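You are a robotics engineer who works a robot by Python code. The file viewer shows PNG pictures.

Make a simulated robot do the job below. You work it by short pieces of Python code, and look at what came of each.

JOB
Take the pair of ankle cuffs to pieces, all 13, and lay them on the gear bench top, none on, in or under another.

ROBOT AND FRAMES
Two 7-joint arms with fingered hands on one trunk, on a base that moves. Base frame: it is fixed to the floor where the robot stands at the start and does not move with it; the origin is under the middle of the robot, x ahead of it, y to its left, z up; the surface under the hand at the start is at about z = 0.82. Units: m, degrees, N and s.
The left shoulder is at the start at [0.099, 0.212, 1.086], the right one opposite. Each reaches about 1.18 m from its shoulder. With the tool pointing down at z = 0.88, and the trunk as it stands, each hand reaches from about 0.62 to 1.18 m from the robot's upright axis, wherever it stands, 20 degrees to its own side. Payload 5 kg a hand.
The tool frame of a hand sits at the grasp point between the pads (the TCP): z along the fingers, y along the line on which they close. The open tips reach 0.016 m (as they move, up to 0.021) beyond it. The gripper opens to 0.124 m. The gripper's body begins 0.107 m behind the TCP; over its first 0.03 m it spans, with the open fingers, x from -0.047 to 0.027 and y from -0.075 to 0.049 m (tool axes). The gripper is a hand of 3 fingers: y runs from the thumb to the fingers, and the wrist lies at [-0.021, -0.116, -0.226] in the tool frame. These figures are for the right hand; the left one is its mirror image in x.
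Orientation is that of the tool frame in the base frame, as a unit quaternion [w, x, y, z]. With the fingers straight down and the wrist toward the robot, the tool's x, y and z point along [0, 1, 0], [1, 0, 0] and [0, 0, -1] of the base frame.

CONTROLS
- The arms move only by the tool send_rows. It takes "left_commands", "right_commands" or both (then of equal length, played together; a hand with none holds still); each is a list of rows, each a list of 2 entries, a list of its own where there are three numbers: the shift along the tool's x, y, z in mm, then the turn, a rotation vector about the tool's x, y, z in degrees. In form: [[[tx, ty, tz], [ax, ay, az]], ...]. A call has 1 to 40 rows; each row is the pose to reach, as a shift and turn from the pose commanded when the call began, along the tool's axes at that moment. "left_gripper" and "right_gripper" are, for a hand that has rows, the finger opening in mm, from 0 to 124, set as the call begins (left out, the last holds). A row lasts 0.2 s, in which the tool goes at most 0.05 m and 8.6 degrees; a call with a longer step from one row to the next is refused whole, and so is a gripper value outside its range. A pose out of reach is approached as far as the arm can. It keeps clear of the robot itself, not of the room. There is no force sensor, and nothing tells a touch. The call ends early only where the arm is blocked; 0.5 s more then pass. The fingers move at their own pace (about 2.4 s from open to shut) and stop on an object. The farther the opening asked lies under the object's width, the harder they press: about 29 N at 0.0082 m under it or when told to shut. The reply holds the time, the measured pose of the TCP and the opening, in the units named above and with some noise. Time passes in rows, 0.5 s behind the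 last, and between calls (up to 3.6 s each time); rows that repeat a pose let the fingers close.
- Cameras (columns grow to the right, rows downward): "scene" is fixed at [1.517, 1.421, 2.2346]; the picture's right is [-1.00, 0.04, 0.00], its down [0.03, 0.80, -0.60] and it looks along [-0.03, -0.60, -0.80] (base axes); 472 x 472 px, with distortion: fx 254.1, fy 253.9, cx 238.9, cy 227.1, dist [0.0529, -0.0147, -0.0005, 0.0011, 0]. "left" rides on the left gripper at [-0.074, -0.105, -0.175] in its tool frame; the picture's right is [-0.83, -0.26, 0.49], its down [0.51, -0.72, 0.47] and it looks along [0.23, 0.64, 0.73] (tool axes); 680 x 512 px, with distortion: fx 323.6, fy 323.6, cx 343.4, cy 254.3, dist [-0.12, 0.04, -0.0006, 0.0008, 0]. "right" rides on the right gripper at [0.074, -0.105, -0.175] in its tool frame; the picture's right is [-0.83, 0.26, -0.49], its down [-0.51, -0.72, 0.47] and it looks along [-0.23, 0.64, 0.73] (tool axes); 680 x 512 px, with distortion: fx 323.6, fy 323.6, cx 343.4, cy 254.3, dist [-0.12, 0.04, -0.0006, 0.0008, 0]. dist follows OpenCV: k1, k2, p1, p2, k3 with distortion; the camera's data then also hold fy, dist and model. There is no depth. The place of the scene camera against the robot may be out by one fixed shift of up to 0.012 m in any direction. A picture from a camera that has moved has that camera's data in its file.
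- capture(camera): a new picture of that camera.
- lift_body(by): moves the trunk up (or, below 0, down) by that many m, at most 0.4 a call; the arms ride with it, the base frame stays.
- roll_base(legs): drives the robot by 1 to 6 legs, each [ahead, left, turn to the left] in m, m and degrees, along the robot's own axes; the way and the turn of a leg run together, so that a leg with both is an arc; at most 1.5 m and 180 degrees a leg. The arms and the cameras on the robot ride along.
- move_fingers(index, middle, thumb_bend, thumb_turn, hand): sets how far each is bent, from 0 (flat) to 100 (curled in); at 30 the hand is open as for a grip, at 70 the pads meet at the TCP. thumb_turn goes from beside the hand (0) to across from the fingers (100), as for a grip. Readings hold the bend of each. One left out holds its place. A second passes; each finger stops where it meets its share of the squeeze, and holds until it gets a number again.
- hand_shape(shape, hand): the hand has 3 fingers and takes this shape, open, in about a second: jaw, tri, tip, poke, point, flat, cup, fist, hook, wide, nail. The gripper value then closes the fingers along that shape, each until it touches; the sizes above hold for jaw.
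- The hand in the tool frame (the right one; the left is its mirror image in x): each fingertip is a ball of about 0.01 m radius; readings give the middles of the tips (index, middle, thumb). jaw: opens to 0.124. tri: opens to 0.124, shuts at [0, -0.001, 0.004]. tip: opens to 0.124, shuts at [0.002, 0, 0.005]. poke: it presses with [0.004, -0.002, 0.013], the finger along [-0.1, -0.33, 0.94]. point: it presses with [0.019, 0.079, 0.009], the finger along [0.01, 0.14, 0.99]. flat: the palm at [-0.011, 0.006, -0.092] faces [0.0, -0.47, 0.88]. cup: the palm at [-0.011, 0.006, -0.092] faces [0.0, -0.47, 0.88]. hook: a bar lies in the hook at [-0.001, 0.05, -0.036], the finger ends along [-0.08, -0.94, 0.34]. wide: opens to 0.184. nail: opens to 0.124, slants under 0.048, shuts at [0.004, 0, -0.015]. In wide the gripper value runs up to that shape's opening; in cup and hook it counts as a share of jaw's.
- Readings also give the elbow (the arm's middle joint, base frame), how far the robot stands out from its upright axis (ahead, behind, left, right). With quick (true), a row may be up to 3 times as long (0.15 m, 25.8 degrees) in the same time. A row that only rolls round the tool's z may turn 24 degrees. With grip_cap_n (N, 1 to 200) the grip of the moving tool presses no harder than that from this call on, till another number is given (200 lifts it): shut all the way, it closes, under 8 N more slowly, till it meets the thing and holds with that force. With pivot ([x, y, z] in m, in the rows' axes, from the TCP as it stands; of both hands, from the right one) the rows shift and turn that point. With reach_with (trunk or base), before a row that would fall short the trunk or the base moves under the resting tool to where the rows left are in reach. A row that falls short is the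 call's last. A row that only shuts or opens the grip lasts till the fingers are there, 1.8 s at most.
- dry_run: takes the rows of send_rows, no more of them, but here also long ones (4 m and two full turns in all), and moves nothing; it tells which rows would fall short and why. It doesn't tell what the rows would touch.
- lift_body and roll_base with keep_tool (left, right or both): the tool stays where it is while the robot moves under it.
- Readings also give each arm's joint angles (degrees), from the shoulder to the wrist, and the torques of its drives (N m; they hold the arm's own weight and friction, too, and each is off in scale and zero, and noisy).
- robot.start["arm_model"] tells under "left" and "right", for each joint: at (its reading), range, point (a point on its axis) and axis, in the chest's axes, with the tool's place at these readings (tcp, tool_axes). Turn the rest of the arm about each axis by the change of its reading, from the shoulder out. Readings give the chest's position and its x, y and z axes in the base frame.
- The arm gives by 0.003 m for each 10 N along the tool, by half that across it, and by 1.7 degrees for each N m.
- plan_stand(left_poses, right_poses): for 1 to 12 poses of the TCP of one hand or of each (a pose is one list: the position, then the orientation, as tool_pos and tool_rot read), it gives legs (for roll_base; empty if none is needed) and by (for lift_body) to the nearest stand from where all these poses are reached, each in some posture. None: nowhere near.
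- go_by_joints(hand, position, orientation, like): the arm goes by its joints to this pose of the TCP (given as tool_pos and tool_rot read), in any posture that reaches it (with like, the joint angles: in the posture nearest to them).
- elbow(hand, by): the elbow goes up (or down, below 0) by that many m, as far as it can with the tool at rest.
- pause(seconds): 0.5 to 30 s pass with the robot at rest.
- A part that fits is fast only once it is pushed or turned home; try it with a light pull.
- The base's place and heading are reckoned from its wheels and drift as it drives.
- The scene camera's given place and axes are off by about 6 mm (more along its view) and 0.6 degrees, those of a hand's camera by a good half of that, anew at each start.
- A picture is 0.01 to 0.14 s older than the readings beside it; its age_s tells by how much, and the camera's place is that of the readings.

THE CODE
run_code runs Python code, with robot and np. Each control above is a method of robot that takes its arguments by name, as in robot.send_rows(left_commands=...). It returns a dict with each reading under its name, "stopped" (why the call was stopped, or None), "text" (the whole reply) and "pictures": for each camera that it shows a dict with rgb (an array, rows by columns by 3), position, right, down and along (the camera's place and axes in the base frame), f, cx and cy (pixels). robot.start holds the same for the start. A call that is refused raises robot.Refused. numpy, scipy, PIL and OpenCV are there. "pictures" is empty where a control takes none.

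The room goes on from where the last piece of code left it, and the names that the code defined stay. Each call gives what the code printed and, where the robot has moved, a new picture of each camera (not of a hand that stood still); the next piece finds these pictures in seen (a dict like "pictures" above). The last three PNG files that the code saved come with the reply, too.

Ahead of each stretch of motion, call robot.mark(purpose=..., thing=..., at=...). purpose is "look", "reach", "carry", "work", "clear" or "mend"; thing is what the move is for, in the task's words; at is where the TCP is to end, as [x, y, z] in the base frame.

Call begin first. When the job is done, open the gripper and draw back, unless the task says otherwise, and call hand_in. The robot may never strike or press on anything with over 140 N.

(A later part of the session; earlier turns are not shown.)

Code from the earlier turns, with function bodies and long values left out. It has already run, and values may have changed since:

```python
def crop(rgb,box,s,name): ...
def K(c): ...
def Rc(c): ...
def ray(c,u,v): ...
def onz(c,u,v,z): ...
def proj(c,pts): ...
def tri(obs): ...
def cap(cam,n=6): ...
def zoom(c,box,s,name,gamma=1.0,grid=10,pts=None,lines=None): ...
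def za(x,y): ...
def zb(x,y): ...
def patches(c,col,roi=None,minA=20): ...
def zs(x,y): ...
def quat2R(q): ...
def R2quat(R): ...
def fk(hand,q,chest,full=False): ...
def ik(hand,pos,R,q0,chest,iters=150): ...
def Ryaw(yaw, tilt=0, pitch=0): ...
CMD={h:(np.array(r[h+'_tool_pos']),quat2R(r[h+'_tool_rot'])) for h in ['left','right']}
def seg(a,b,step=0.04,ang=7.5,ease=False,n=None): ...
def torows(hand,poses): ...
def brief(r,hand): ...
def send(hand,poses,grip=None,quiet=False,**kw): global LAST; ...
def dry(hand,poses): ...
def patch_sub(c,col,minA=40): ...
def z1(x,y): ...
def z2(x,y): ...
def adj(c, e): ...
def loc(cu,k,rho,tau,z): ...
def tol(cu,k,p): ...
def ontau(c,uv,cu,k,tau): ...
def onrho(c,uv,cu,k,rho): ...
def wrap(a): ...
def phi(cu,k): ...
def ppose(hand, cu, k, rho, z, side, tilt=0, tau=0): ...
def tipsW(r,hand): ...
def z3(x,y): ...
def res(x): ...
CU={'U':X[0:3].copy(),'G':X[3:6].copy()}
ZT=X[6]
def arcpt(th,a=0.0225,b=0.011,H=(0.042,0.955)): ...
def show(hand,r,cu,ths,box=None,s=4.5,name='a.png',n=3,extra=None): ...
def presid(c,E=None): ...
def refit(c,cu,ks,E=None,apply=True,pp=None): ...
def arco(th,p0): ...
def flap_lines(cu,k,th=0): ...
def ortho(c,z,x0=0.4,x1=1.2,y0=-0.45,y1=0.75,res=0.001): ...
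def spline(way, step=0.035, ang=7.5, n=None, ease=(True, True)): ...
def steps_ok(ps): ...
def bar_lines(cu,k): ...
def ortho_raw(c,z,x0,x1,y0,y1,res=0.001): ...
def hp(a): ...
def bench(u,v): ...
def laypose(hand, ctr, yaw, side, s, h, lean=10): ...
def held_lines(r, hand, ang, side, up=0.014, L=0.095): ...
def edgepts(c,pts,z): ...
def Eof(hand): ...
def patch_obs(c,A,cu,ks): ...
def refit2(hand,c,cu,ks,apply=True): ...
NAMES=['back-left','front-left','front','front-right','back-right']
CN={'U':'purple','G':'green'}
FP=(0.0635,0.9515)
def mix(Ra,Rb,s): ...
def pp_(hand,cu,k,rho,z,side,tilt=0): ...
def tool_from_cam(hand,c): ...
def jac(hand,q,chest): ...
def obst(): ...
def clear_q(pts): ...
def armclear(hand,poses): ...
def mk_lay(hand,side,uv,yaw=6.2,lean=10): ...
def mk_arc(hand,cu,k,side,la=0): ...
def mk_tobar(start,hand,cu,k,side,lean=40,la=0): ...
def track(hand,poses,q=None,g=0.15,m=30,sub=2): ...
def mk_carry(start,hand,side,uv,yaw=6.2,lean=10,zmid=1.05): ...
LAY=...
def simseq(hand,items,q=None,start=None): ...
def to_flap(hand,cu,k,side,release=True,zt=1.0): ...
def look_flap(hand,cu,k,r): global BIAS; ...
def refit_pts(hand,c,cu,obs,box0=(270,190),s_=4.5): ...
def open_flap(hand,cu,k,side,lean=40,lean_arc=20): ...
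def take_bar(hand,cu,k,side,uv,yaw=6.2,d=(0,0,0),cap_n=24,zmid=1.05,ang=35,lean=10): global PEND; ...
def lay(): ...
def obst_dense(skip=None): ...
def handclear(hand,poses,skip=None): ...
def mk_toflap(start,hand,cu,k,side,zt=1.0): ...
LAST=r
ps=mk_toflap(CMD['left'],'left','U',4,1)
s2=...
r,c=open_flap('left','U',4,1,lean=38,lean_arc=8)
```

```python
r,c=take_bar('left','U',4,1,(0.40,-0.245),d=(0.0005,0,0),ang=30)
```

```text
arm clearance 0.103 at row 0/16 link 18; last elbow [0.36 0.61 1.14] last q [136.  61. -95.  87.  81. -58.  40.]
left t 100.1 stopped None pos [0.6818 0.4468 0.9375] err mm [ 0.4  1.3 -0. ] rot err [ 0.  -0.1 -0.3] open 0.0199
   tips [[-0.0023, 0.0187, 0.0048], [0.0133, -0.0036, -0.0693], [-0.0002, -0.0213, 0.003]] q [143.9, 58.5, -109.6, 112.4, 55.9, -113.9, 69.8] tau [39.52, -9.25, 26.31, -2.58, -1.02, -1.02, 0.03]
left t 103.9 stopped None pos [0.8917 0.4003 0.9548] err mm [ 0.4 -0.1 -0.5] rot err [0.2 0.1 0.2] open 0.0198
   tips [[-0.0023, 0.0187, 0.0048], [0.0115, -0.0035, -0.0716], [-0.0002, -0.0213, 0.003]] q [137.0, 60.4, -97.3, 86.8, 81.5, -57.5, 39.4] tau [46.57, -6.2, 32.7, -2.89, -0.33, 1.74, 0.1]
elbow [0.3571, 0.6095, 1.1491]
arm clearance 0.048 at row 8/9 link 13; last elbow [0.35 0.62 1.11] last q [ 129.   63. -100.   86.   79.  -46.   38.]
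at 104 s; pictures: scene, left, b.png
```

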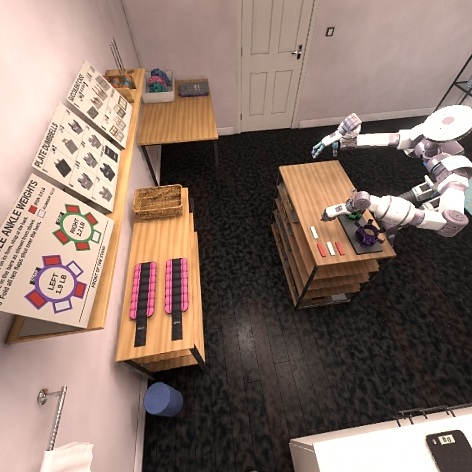

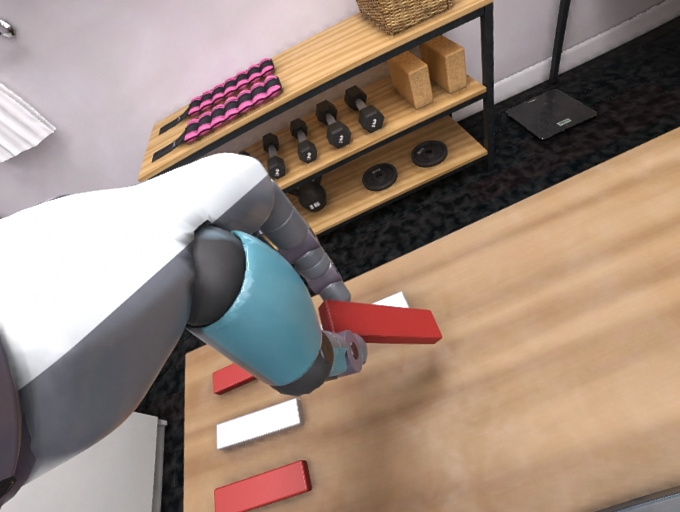

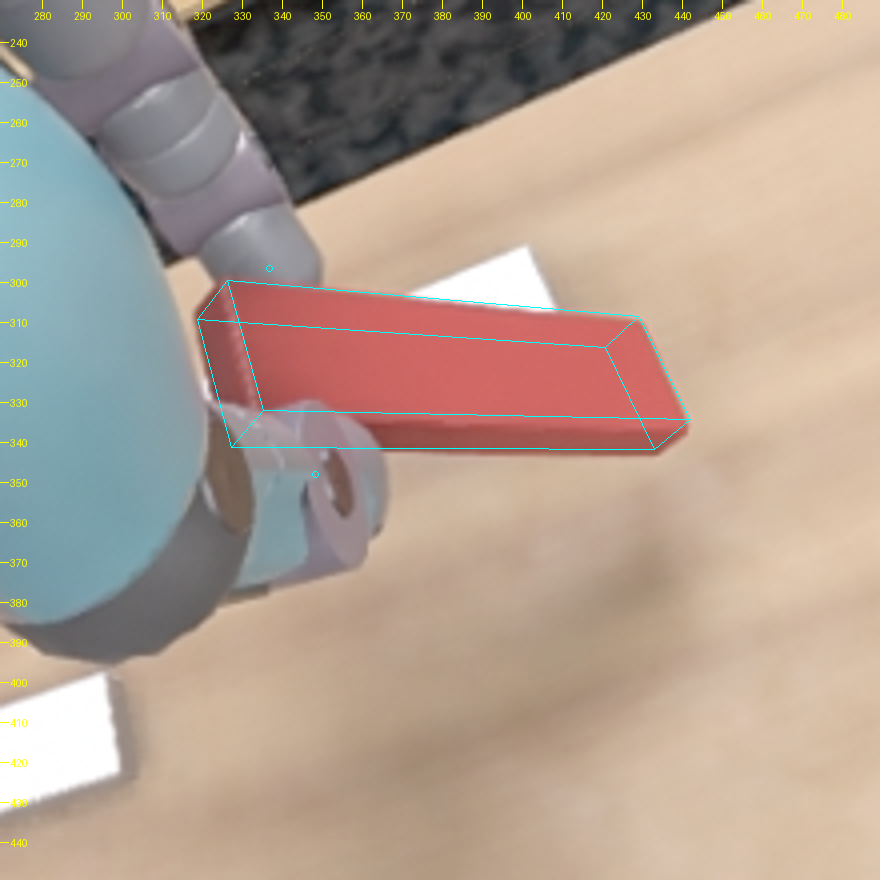

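```python
r,c=lay()
CU['G']=np.array([0.6693,0.2819,6.3])
ps=mk_toflap(CMD['left'],'left','G',0,-1);print(handclear('left',ps,('G',0)))
for la in [0,10,20]:
    s2=mk_arc('left','G',0,-1,la);print(la,handclear('left',s2+mk_tobar(s2[-1],'left','G',0,-1,40,la),('G',0)))
```

```text
arm clearance 0.048 at row 8/9 link 13; last elbow [0.35 0.62 1.11] last q [ 129.   63. -100.   86.   79.  -46.   38.]
left t 106.0 stopped None pos [0.8882 0.4433 0.8389] err mm [1.5 1.1 2.6] rot err [ 0.1 -0.2  0. ] open 0.0195
   tips [[-0.0014, 0.0181, 0.0049], [0.0115, -0.0035, -0.0716], [-0.0002, -0.0213, 0.003]] q [130.5, 63.0, -101.3, 85.4, 80.1, -46.7, 37.3] tau [45.34, -3.87, 31.21, -0.06, -0.08, 1.43, 0.12]
elbow [0.3485, 0.6213, 1.1071]
[(92, 13), (91, 6), (76, 6), (63, 6), (57, 5), (61, 4), (62, 4), (56, 4), (27, 4), (18, 0), (14, 5), (11, 5)]
0 [(14, 5), (18, 5), (24, 5), (28, 4), (23, 4), (20, 4), (19, 4), (19, 4), (22, 4), (26, 5), (29, 5), (25, 5), (20, 5), (14, 5), (11, 5)]
10 [(14, 5), (19, 5), (25, 5), (28, 4), (22, 5), (19, 5), (19, 5), (19, 5), (21, 5), (27, 5), (24, 5), (16, 5), (11, 5)]
20 [(14, 5), (19, 5), (26, 5), (27, 5), (20, 5), (17, 5), (16, 5), (16, 5), (19, 5), (25, 5), (24, 0), (16, 5), (11, 5)]
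at 106 s; pictures: scene, left, c.png
```

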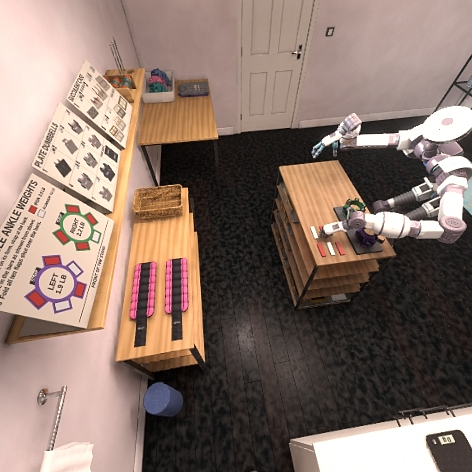

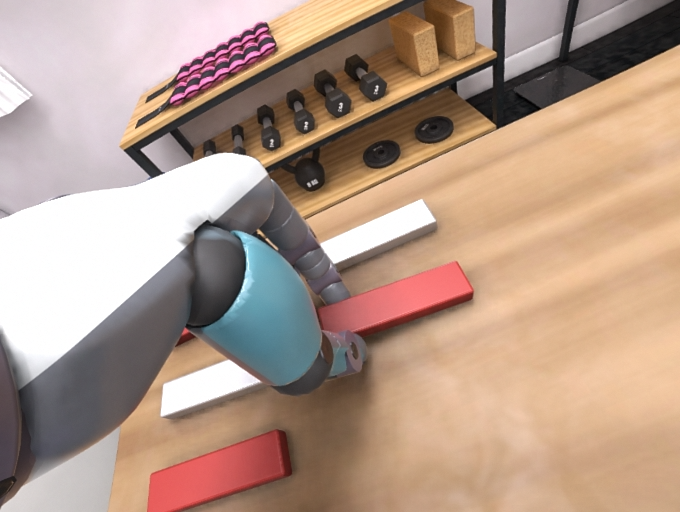

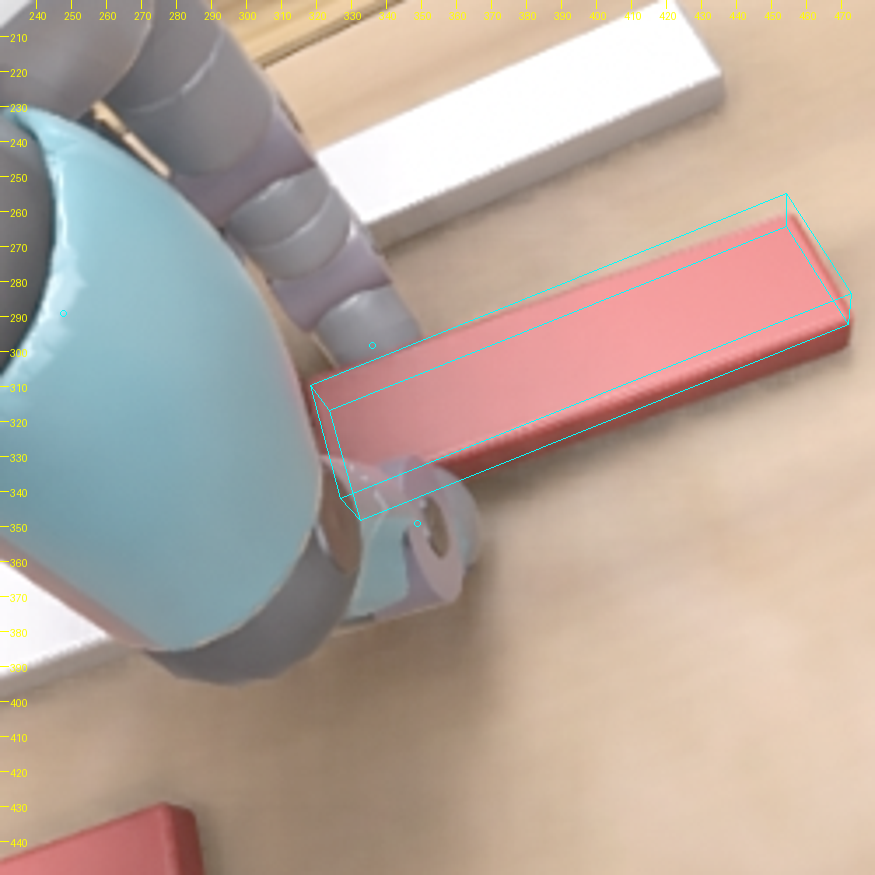

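```python
LAY[-1]=(-0.006,0.0095);LAY[-2]=(-0.005,0.016)
CMD_save=CMD['left']
def to_flap(hand,cu,k,side,zt=1.0,dz=0):
    b=ppose(hand,cu,k,*FP,side)
    rel=(CMD[hand][0]+[0,0,dz],CMD[hand][1])
    ps=mk_toflap(rel,hand,cu,k,side,zt)
    assert armclear(hand,ps)>0.025
    hc=handclear(hand,ps,(cu,k));assert min(x for x,_ in hc[:-4])>15,hc
    d=robot.dry_run(**{hand+'_commands':torows(hand,ps)})
    assert 'every row is in reach' in d['text'],d['text']
    robot.mark(purpose='clear',thing='bar laid on the bench',at=(CMD[hand][0]+[0,0,0.04]).tolist())
    send(hand,[rel]*(1 if dz==0 else 3),grip=42,quiet=True)
    robot.mark(purpose='reach',thing=f'{NAMES[k]} flap of the {CN[cu]} ankle cuff',at=b[0].tolist())
    r=send(hand,ps);print('elbow',r[hand+'_elbow'])
    return r,look_flap(hand,cu,k,r)
r,c=to_flap('left','G',0,-1,dz=-0.0025)
```

```text
arm clearance 0.062 at row 0/12 link 13; last elbow [0.24 0.67 1.13] last q [141.  76. -96. 117.  85. -61.  20.]
left t 109.9 stopped None pos [0.6944 0.3412 0.9565] err mm [-0.8  0.2  0.5] rot err [ 0.   0.2 -0. ] open 0.0428
   tips [[-0.0006, 0.0312, 0.0043], [0.0122, -0.0039, -0.0569], [-0.0002, -0.0319, 0.0031]] q [138.8, 76.1, -94.3, 116.8, 84.7, -61.1, 19.8] tau [31.27, -10.15, 27.96, -1.78, -0.18, 1.34, 0.14]
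elbow [0.2426, 0.667, 1.1307]
refit G [0, 1, 2, 3, 4] [0.666  0.2825 6.3434] delta [-0.0033  0.0006  0.0434] rms 0.18
tips [array([ 0.0647, -0.0335,  0.9513]), array([0.0649, 0.0296, 0.9526])] bias [ 0.0005 -0.0002  0.0002]
at 110 s; pictures: scene, left, a.png
```

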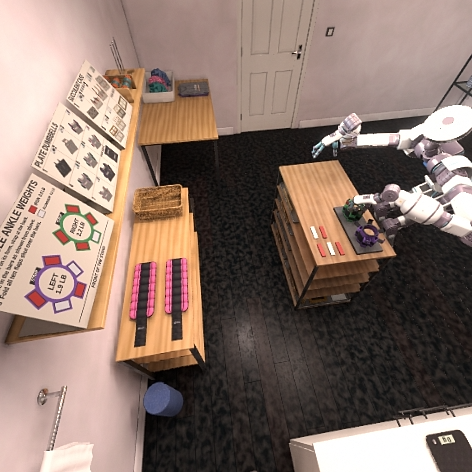

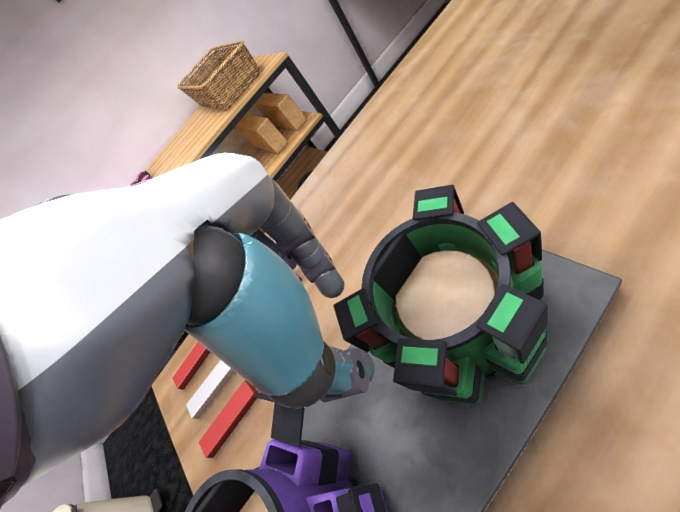

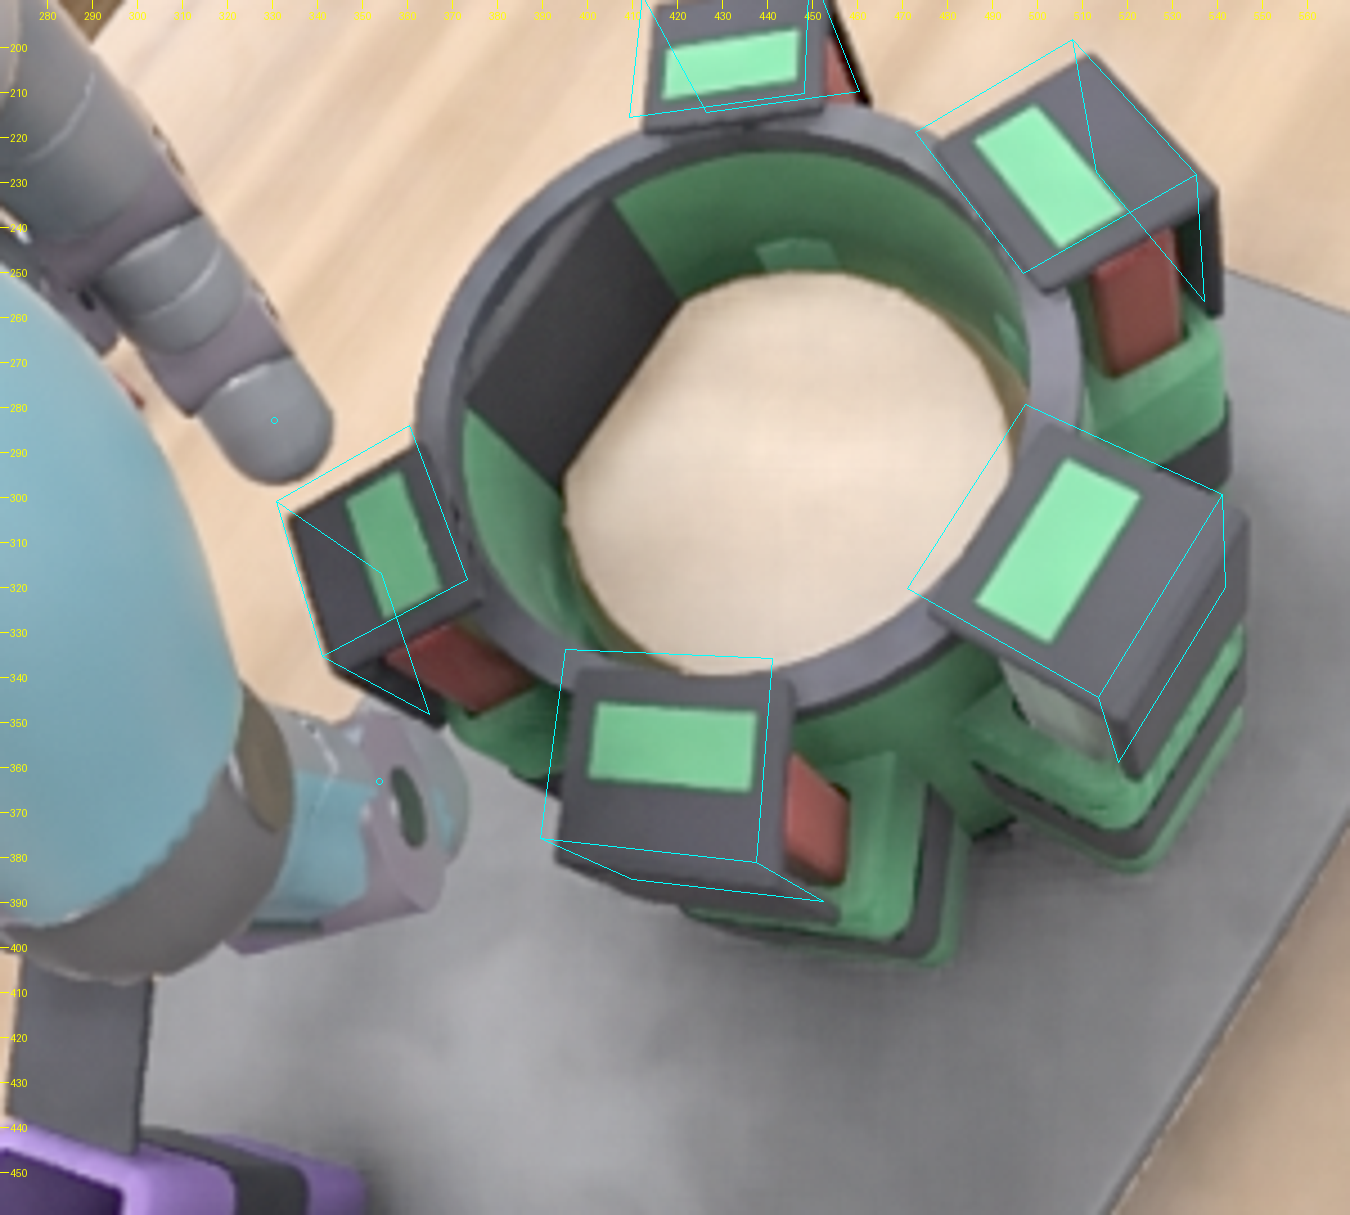

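```python
RB=0.0562
r,c=open_flap('left','G',0,-1,lean=40,lean_arc=8)
refit2('left',c,'G',[1,2,3,4],apply=False)
```

```text
arm clearance 0.073 at row 13/14 link 18; last elbow [0.23 0.67 1.1 ] last q [128.  78. -93. 101. 131. -53.  -1.]
left t 111.0 stopped None pos [0.6911 0.3412 0.9556] err mm [-1.4 -0.2 -0.6] rot err [0.  0.2 0. ] open 0.0274
   tips [[-0.0017, 0.0259, 0.0047], [0.0122, -0.0039, -0.0569], [0.0007, -0.0233, 0.0035]] q [138.8, 76.4, -94.2, 117.2, 84.8, -61.2, 19.8] tau [31.12, -7.03, 27.91, -1.34, -0.11, 1.3, 0.0]
left t 113.0 stopped None pos [0.7046 0.3706 0.9324] err mm [-0.6  0.2  1.6] rot err [-0.4 -0.   0. ] open 0.0248
   tips [[-0.0012, 0.0228, 0.005], [0.0116, -0.0035, -0.0701], [0.0002, -0.0189, 0.0025]] q [134.7, 78.1, -94.5, 110.5, 94.7, -55.7, 11.2] tau [28.34, -7.53, 27.3, 2.53, 1.15, 0.63, 0.11]
left t 116.2 stopped None pos [0.6904 0.3373 0.9384] err mm [-0.2  0.2  1.9] rot err [0.1 0.1 0. ] open 0.0423
   tips [[-0.001, 0.0304, 0.0054], [0.013, -0.0048, -0.057], [0.0006, -0.0312, 0.0026]] q [125.3, 78.2, -90.6, 101.4, 130.4, -52.9, -1.1] tau [32.01, -1.19, 30.26, 0.58, 1.35, 1.24, 0.15]
elbow [0.2294, 0.6736, 1.1038]
tips [array([ 0.0547, -0.0296,  0.9328]), array([0.0578, 0.032 , 0.9341])] sway [-1.401  -0.5109 -2.0247]
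refit G [1, 2, 3, 4] [0.6664 0.2845 6.233 ] delta [ 0.0004  0.0021 -0.1104] rms 0.13
at 116 s; pictures: scene, left, b.png, a.png
```

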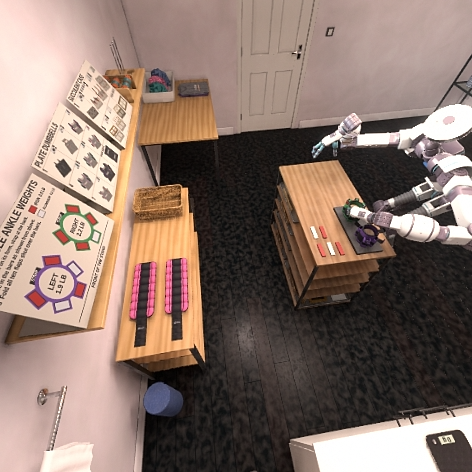

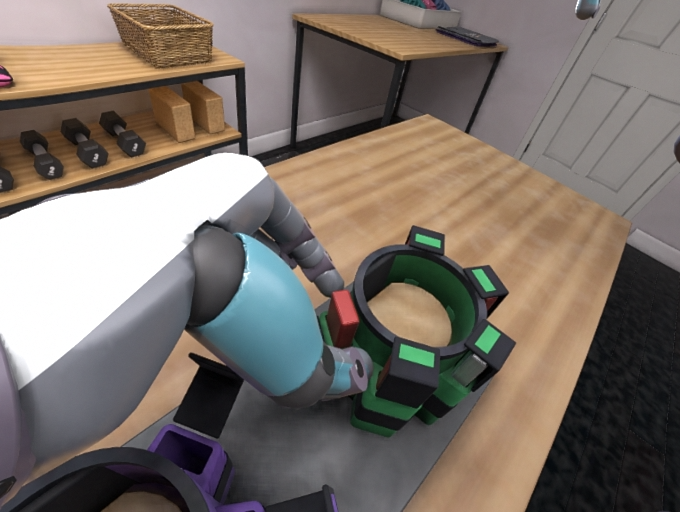

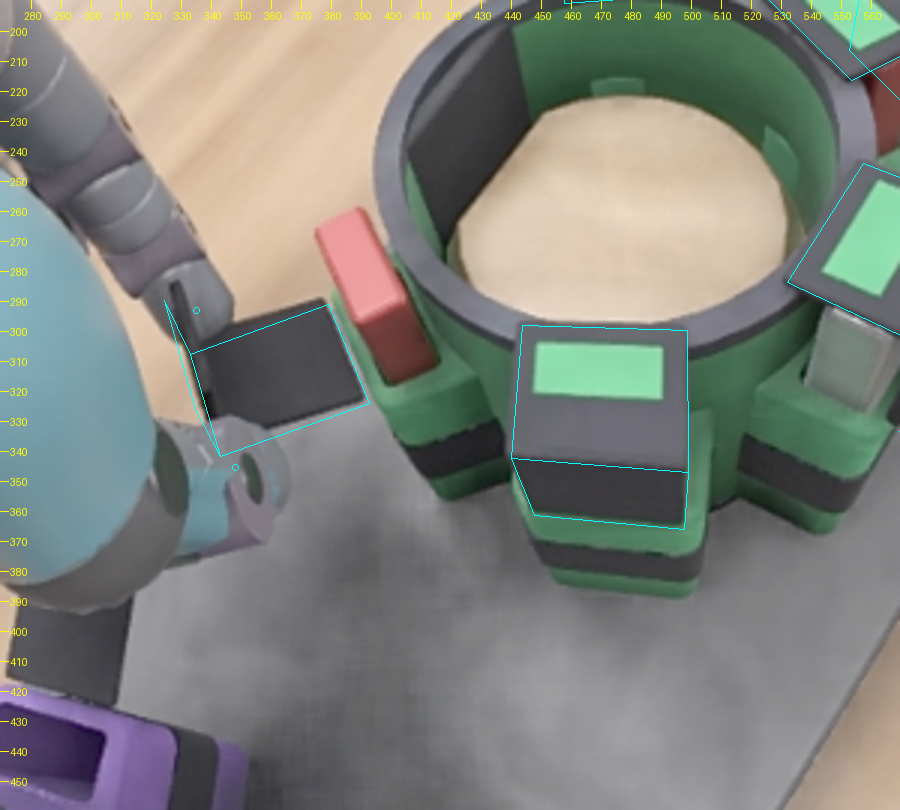

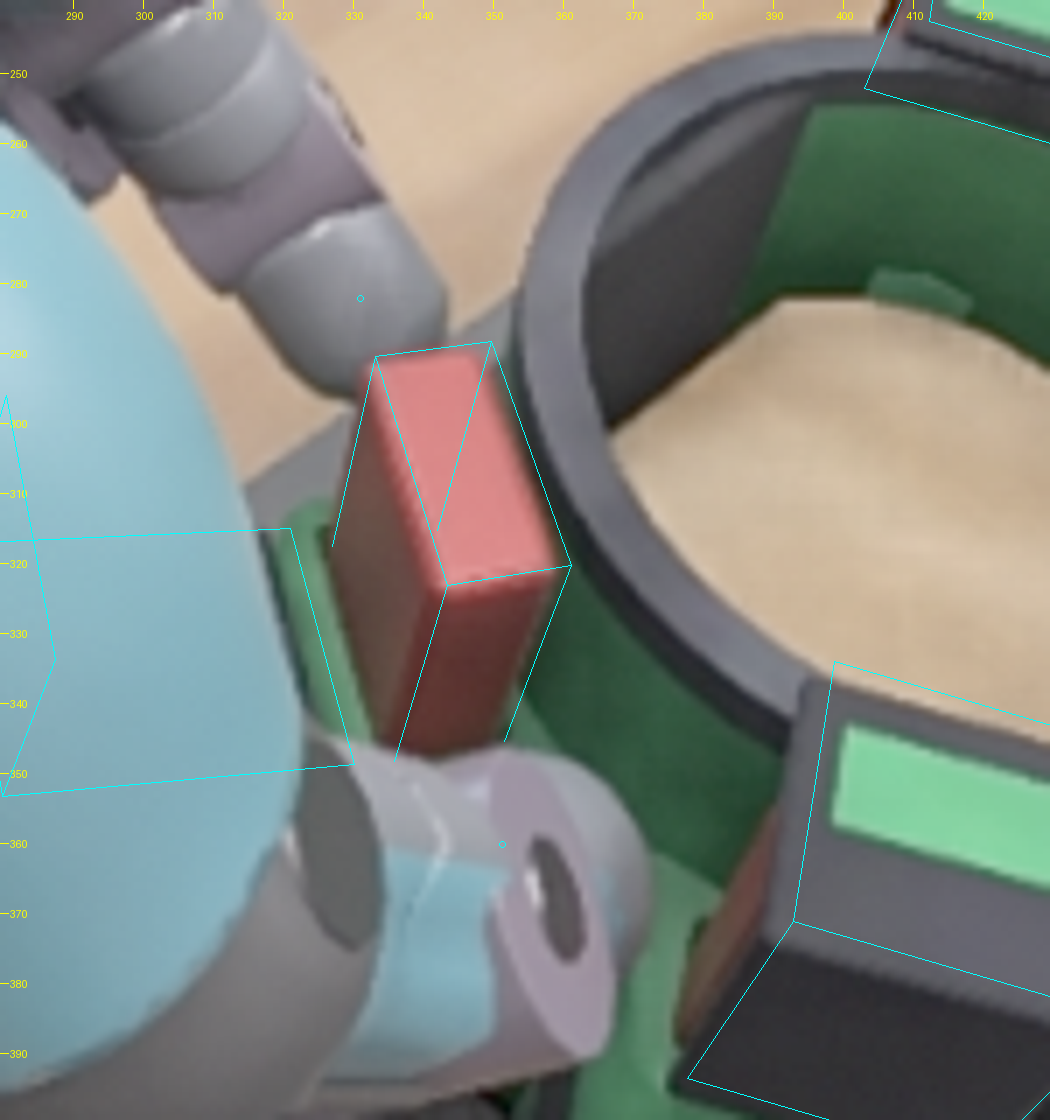

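```python
for uv,lean in [((0.34,-0.245),10),((0.34,-0.245),3),((0.45,-0.39),10),((0.39,-0.39),10)]:
    a=mk_carry(CMD['left'],'left',-1,uv,6.2,lean);b=mk_lay('left',-1,uv,6.2,lean)
    print(uv,lean,min(handclear('left',b)));armclear('left',a+b)
```

```text
(0.34, -0.245) 10 (17, 13)
arm clearance 0.042 at row 24/25 link 18; last elbow [0.38 0.6  1.12] last q [ 131.   58. -103.  102.   55.  -67.   56.]
(0.34, -0.245) 3 (31, 13)
arm clearance 0.037 at row 24/25 link 18; last elbow [0.36 0.61 1.12] last q [ 131.   60. -102.  101.   59.  -61.   56.]
(0.45, -0.39) 10 (164, 6)
arm clearance 0.071 at row 25/26 link 13; last elbow [0.5  0.46 1.14] last q [ 132.   36. -105.   80.   60.  -65.   58.]
(0.39, -0.39) 10 (104, 6)
arm clearance 0.058 at row 24/25 link 13; last elbow [0.48 0.5  1.14] last q [ 132.   41. -105.   92.   57.  -69.   64.]
at 116 s; pictures: none, as the robot has not moved
```

```python
r,c=take_bar('left','G',0,-1,(0.46,-0.39),d=(0.001,-0.0008,0.0),ang=30)
```

```text
arm clearance 0.077 at row 0/17 link 18; last elbow [0.48 0.48 1.19] last q [ 139.   38. -103.   78.   68.  -69.   48.]
left t 117.2 stopped None pos [0.6918 0.3378 0.9374] err mm [0.1 0.1 0.9] rot err [0.  0.1 0.2] open 0.0202
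   tips [[-0.0019, 0.0212, 0.0056], [0.013, -0.0048, -0.057], [0.0008, -0.0232, 0.005]] q [125.3, 78.0, -90.6, 101.2, 130.4, -52.9, -1.1] tau [32.43, -1.5, 29.1, 0.33, 1.61, 0.46, 0.2]
left t 121.2 stopped None pos [0.9661 0.2683 0.9571] err mm [0.  1.2 1.5] rot err [ 0.  -0.2  0.1] open 0.0167
   tips [[-0.0024, 0.0176, 0.0071], [0.0126, -0.003, -0.0712], [0.0, -0.0211, 0.003]] q [140.4, 38.1, -105.0, 77.8, 68.9, -68.0, 48.3] tau [58.47, -5.64, 28.81, -3.8, -1.22, 0.87, 0.09]
elbow [0.4808, 0.4797, 1.197]
arm clearance 0.076 at row 8/9 link 13; last elbow [0.51 0.45 1.15] last q [ 133.   34. -108.   78.   62.  -63.   57.]
at 121 s; pictures: scene, left, b.png
```

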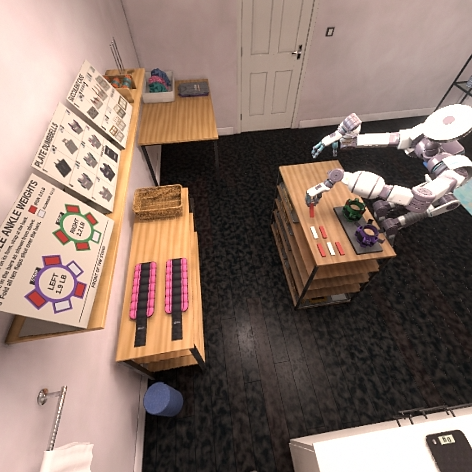

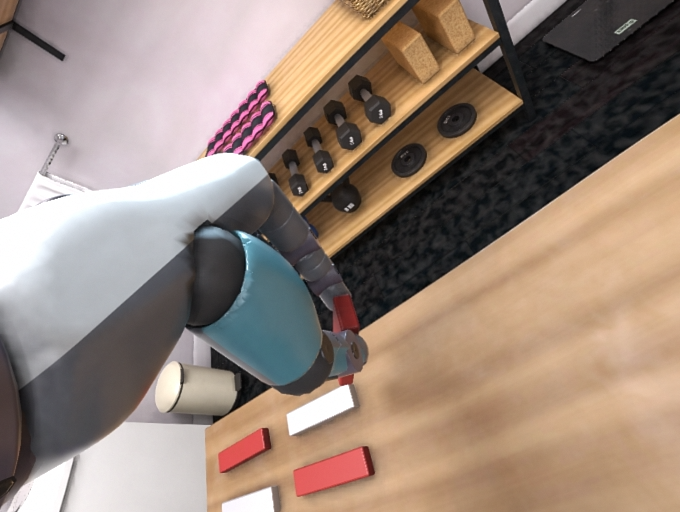

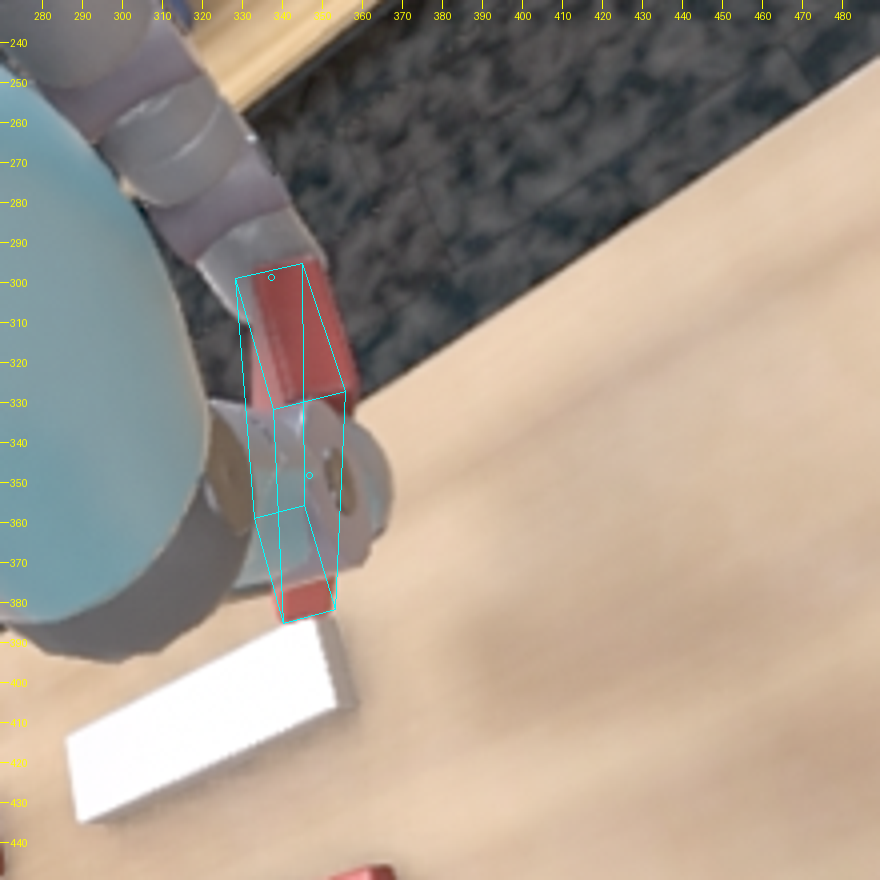

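```python
def lay():
    hand,ctr,yaw,side,lean=PEND
    assert 0.014<LAST[hand+'_opening']<0.028
    ps=[laypose(hand,ctr,yaw,side,s_,h,lean) for s_,h in LAY]
    assert armclear(hand,ps)>0.025
    r=send(hand,ps);print('elbow',r[hand+'_elbow'])
    c=show(hand,r,'U',[None]*5,box=(230,200,480,450) if hand=='left' else (205,200,455,450),s=3.5,extra=held_lines(r,hand,86-lean,side,up=0.013,L=0.098),name='c.png')
    return r,c
r,c=lay()
CU['G'][:2]=[0.6663,0.2835]
ps=mk_toflap(CMD['left'],'left','G',1,-1);print(handclear('left',ps,('G',1)))
for la in [0,10,20]:
    s2=mk_arc('left','G',1,-1,la);print(la,handclear('left',s2+mk_tobar(s2[-1],'left','G',1,-1,40,la),('G',1)))
simseq('left',[('G',1,-1,(0.40,-0.39),6.2),('G',2,1,(0.34,-0.245),6.2),('G',3,1,(0.34,-0.39),6.2),('G',4,1,(0.46,-0.53),6.2)])
```

```text
arm clearance 0.076 at row 8/9 link 13; last elbow [0.51 0.45 1.15] last q [ 133.   34. -108.   78.   62.  -63.   57.]
left t 123.4 stopped None pos [0.9705 0.2257 0.8371] err mm [-0.1  0.3  2. ] rot err [-0.1  0.1 -0.1] open 0.0162
   tips [[-0.0022, 0.0173, 0.0047], [0.0125, -0.0028, -0.0721], [-0.0007, -0.0212, 0.004]] q [133.4, 34.4, -108.2, 77.6, 62.1, -62.7, 57.0] tau [54.81, -4.37, 26.79, -1.4, -0.06, 0.59, 0.32]
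elbow [0.5058, 0.4528, 1.1475]
[(179, 8), (177, 6), (160, 6), (131, 6), (103, 6), (84, 6), (68, 5), (60, 5), (50, 4), (47, 4), (48, 0), (34, 4), (27, 4), (18, 0), (14, 5), (11, 5)]
0 [(14, 5), (18, 5), (24, 5), (22, 0), (17, 0), (14, 0), (13, 0), (13, 0), (16, 0), (22, 0), (23, 10), (21, 10), (17, 10), (14, 10), (11, 5)]
10 [(14, 5), (19, 5), (25, 5), (23, 0), (17, 0), (14, 0), (12, 10), (12, 10), (15, 10), (19, 10), (19, 10), (16, 10), (13, 10), (11, 5)]
20 [(14, 5), (19, 5), (26, 5), (23, 0), (17, 0), (11, 10), (6, 10), (6, 10), (11, 10), (15, 10), (14, 10), (13, 10), (11, 5)]
left G1:
    flap n16 cl 0.090 ez 1.16 err 0.037 q [145, 71, -100, 132, 64, -96, 94]
    bar n13 cl 0.112 ez 1.10 err 0.031 q [138, 92, -103, 139, 48, -54, 111]
    carry n17 cl 0.116 ez 1.18 err 0.036 q [138, 44, -99, 90, 64, -74, 53]
    lay n9 cl 0.057 ez 1.13 err 0.036 q [130, 40, -102, 89, 56, -69, 61]
left G2:
    flap n17 cl 0.073 ez 1.12 err 0.036 q [132, 74, -87, 115, 121, -70, -45]
    bar n13 cl 0.137 ez 1.10 err 0.030 q [128, 87, -89, 136, 85, -40, -45]
    carry n21 cl 0.137 ez 1.12 err 0.034 q [130, 67, -88, 98, 76, -62, 44]
    lay n9 cl 0.037 ez 1.09 err 0.034 q [122, 69, -91, 96, 73, -50, 42]
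left G3:
    flap n14 cl 0.052 ez 1.13 err 0.034 q [133, 70, -87, 129, 76, -66, 39]
    bar n13 cl 0.137 ez 1.16 err 0.031 q [137, 56, -99, 138, 43, -94, 44]
    carry n16 cl 0.128 ez 1.13 err 0.035 q [130, 56, -87, 101, 69, -67, 59]
    lay n9 cl 0.037 ez 1.08 err 0.034 q [121, 59, -91, 101, 62, -56, 60]
left G4:
    flap n11 cl 0.052 ez 1.17 err 0.034 q [139, 54, -96, 122, 64, -99, 101]
    bar n13 cl 0.137 ez 1.28 err 0.032 q [153, 30, -123, 107, 78, -110, 89]
    carry n17 cl 0.141 ez 1.18 err 0.037 q [137, 33, -101, 76, 76, -58, 59]
    lay n9 cl 0.064 ez 1.13 err 0.037 q [130, 36, -104, 78, 70, -50, 61]
at 123 s; pictures: scene, left, c.png
```

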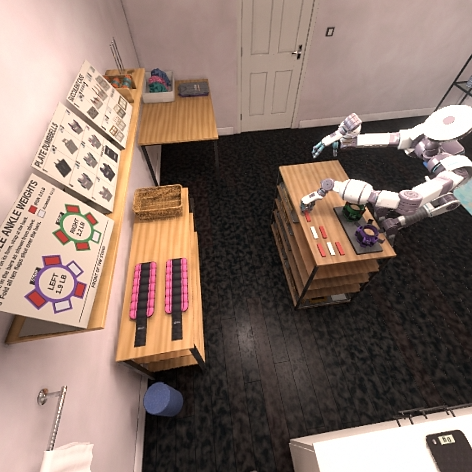

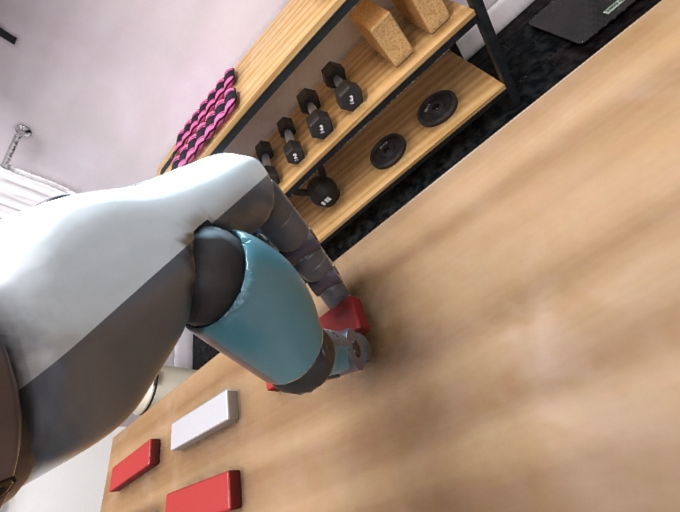

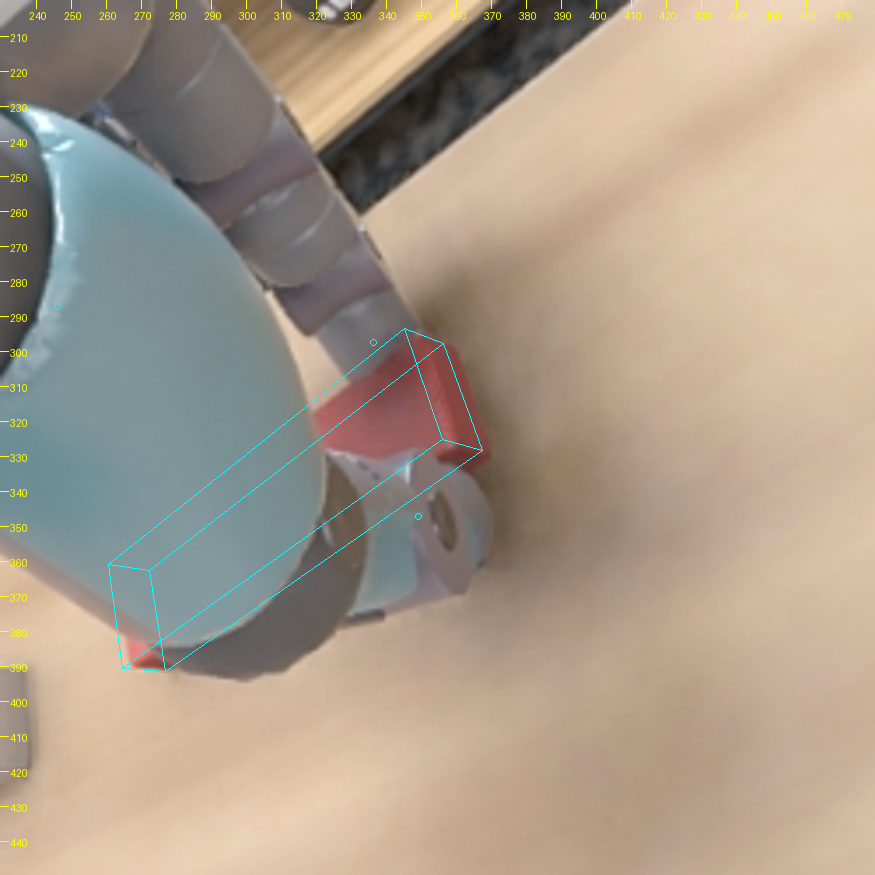

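```python
print(LAST['chest position'],LAST['chest axes'],LAST['right_tool_pos'])
r,c=to_flap('left','G',1,-1)
```

```text
[0.0781, -0.0004, 1.113] [[0.8153, 0.0001, -0.579], [-0.0001, 1.0, 0.0001], [0.579, 0.0, 0.8153]] [0.8386, -0.0488, 1.1128]
arm clearance 0.090 at row 0/16 link 13; last elbow [0.28 0.65 1.16] last q [ 145.   71. -100.  132.   64.  -96.   94.]
left t 128.9 stopped None pos [0.6276 0.3356 0.9566] err mm [-0.5  0.1  0.6] rot err [ 0.1 -0.2  0.1] open 0.0388
   tips [[-0.0011, 0.031, 0.0049], [0.0125, -0.0051, -0.0567], [0.0007, -0.0319, 0.0039]] q [150.3, 70.6, -106.4, 132.1, 64.2, -93.9, 95.3] tau [29.55, -12.02, 25.57, -3.09, -1.43, 0.08, 0.1]
elbow [0.2766, 0.6518, 1.176]
refit G [1, 2, 3, 4] [0.6685 0.2813 6.8849] delta [ 0.0022 -0.0022  0.5414] rms 0.23
tips [array([ 0.0659, -0.0319,  0.9517]), array([0.0683, 0.031 , 0.9528])] bias [-0.0004 -0.0001 -0.0004]
at 129 s; pictures: scene, left, a.png
```

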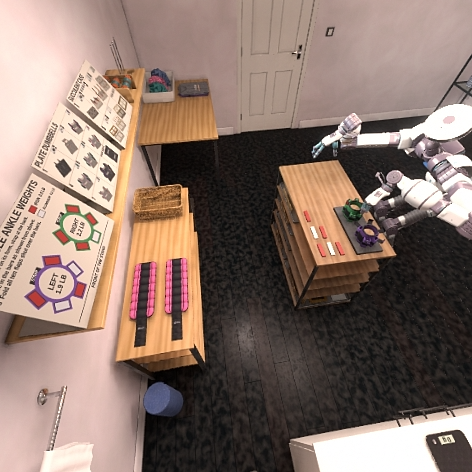

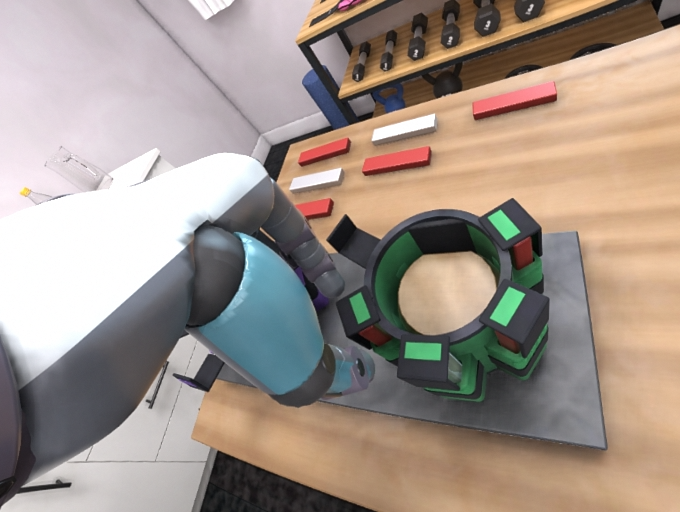

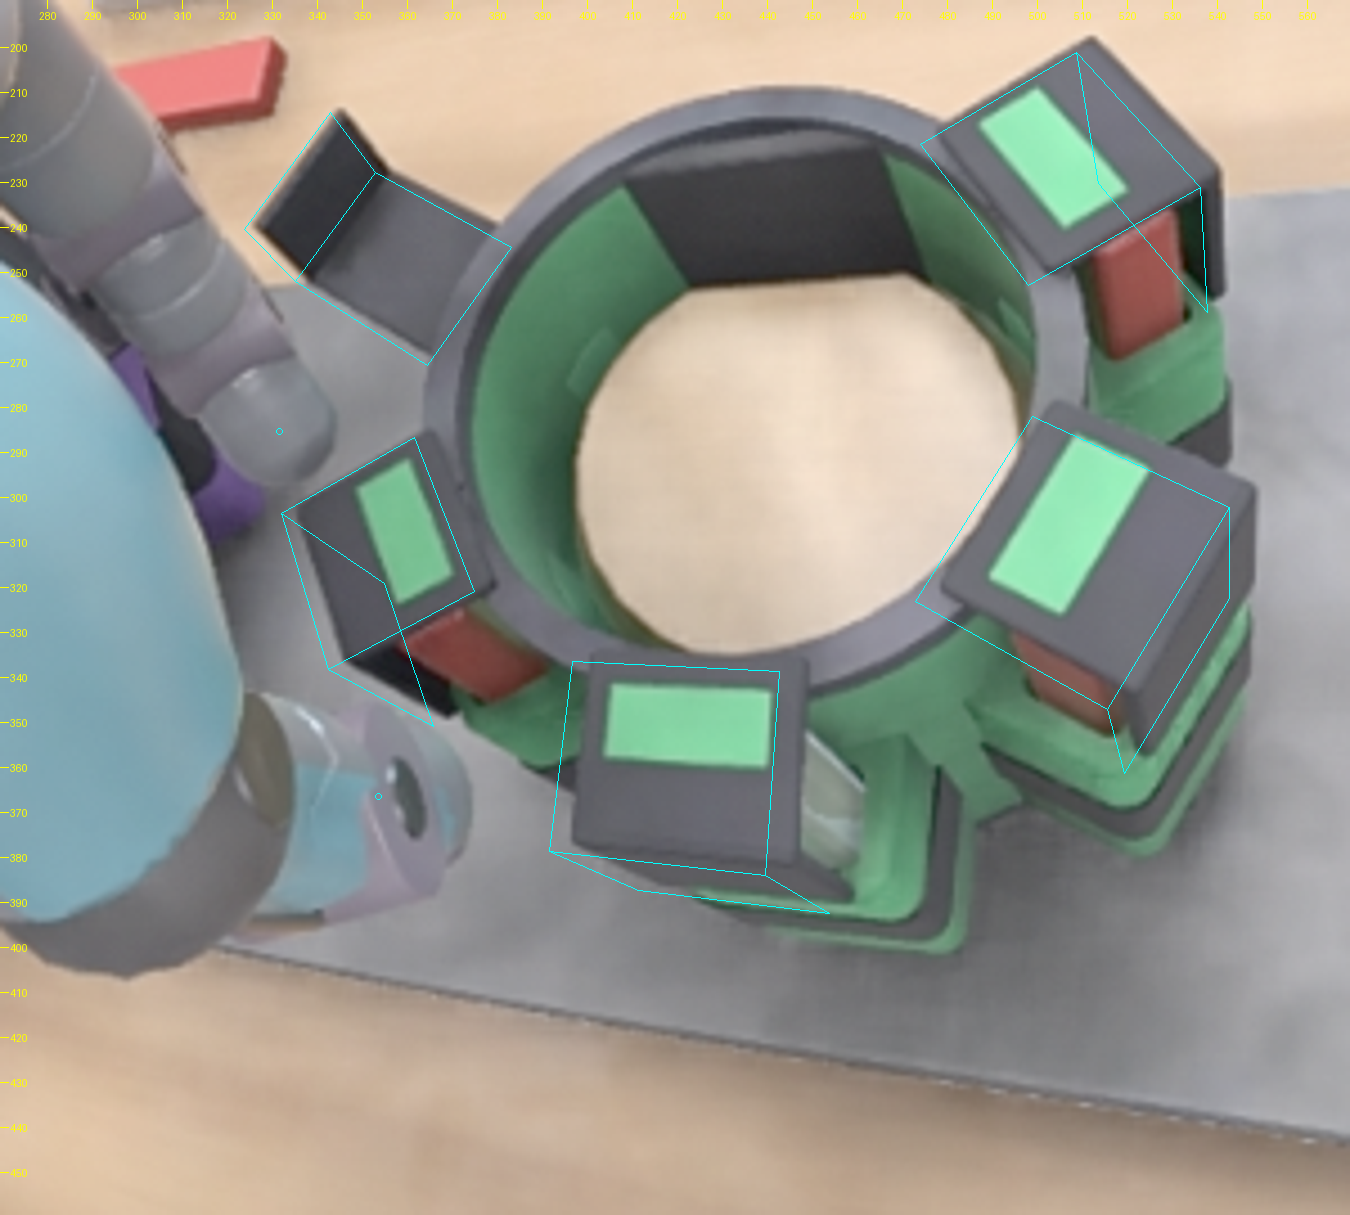

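```python
r,c=open_flap('left','G',1,-1,lean=40,lean_arc=0)
refit2('left',c,'G',[2,3,4],apply=False)
```

```text
arm clearance 0.113 at row 14/15 link 18; last elbow [0.12 0.69 1.1 ] last q [ 138.   92. -104.  139.   47.  -55.  113.]
left t 130.0 stopped None pos [0.6298 0.3341 0.9557] err mm [0.5 1.3 0.1] rot err [0.  0.  0.1] open 0.0217
   tips [[-0.0013, 0.0238, 0.0066], [0.0125, -0.0038, -0.0582], [-0.0005, -0.021, 0.0041]] q [150.1, 70.0, -106.3, 132.0, 64.2, -94.3, 96.2] tau [29.55, -11.83, 24.54, -2.33, -1.12, 0.07, -0.07]
left t 131.8 stopped None pos [0.6105 0.3594 0.9303] err mm [-0.2  1.8 -0. ] rot err [0.  0.  0.1] open 0.0226
   tips [[-0.0021, 0.0216, 0.0053], [0.0127, -0.0027, -0.0714], [0.0011, -0.0206, 0.004]] q [147.9, 75.1, -106.9, 134.5, 60.7, -92.8, 94.6] tau [27.27, -12.15, 24.19, 0.08, -0.61, 0.51, 0.14]
left t 135.0 stopped None pos [0.6301 0.3286 0.9359] err mm [-2.  -0.4 -0. ] rot err [-0.  -0.1  0.1] open 0.0407
   tips [[-0.0013, 0.0309, 0.0052], [0.0125, -0.0049, -0.0568], [0.0002, -0.0321, 0.0044]] q [140.1, 91.8, -106.0, 139.3, 46.6, -54.8, 112.4] tau [19.21, -9.68, 23.37, 0.38, -1.28, 1.1, 0.12]
elbow [0.1194, 0.6903, 1.0997]
tips [array([ 0.0563, -0.0301,  0.9326]), array([0.0579, 0.0329, 0.9322])] sway [ 1.3383  0.631  -0.1885]
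refit G [2, 3, 4] [0.6662 0.2835 7.1765] delta [-0.0023  0.0022  0.2917] rms 0.11
at 135 s; pictures: scene, left, b.png, a.png
```

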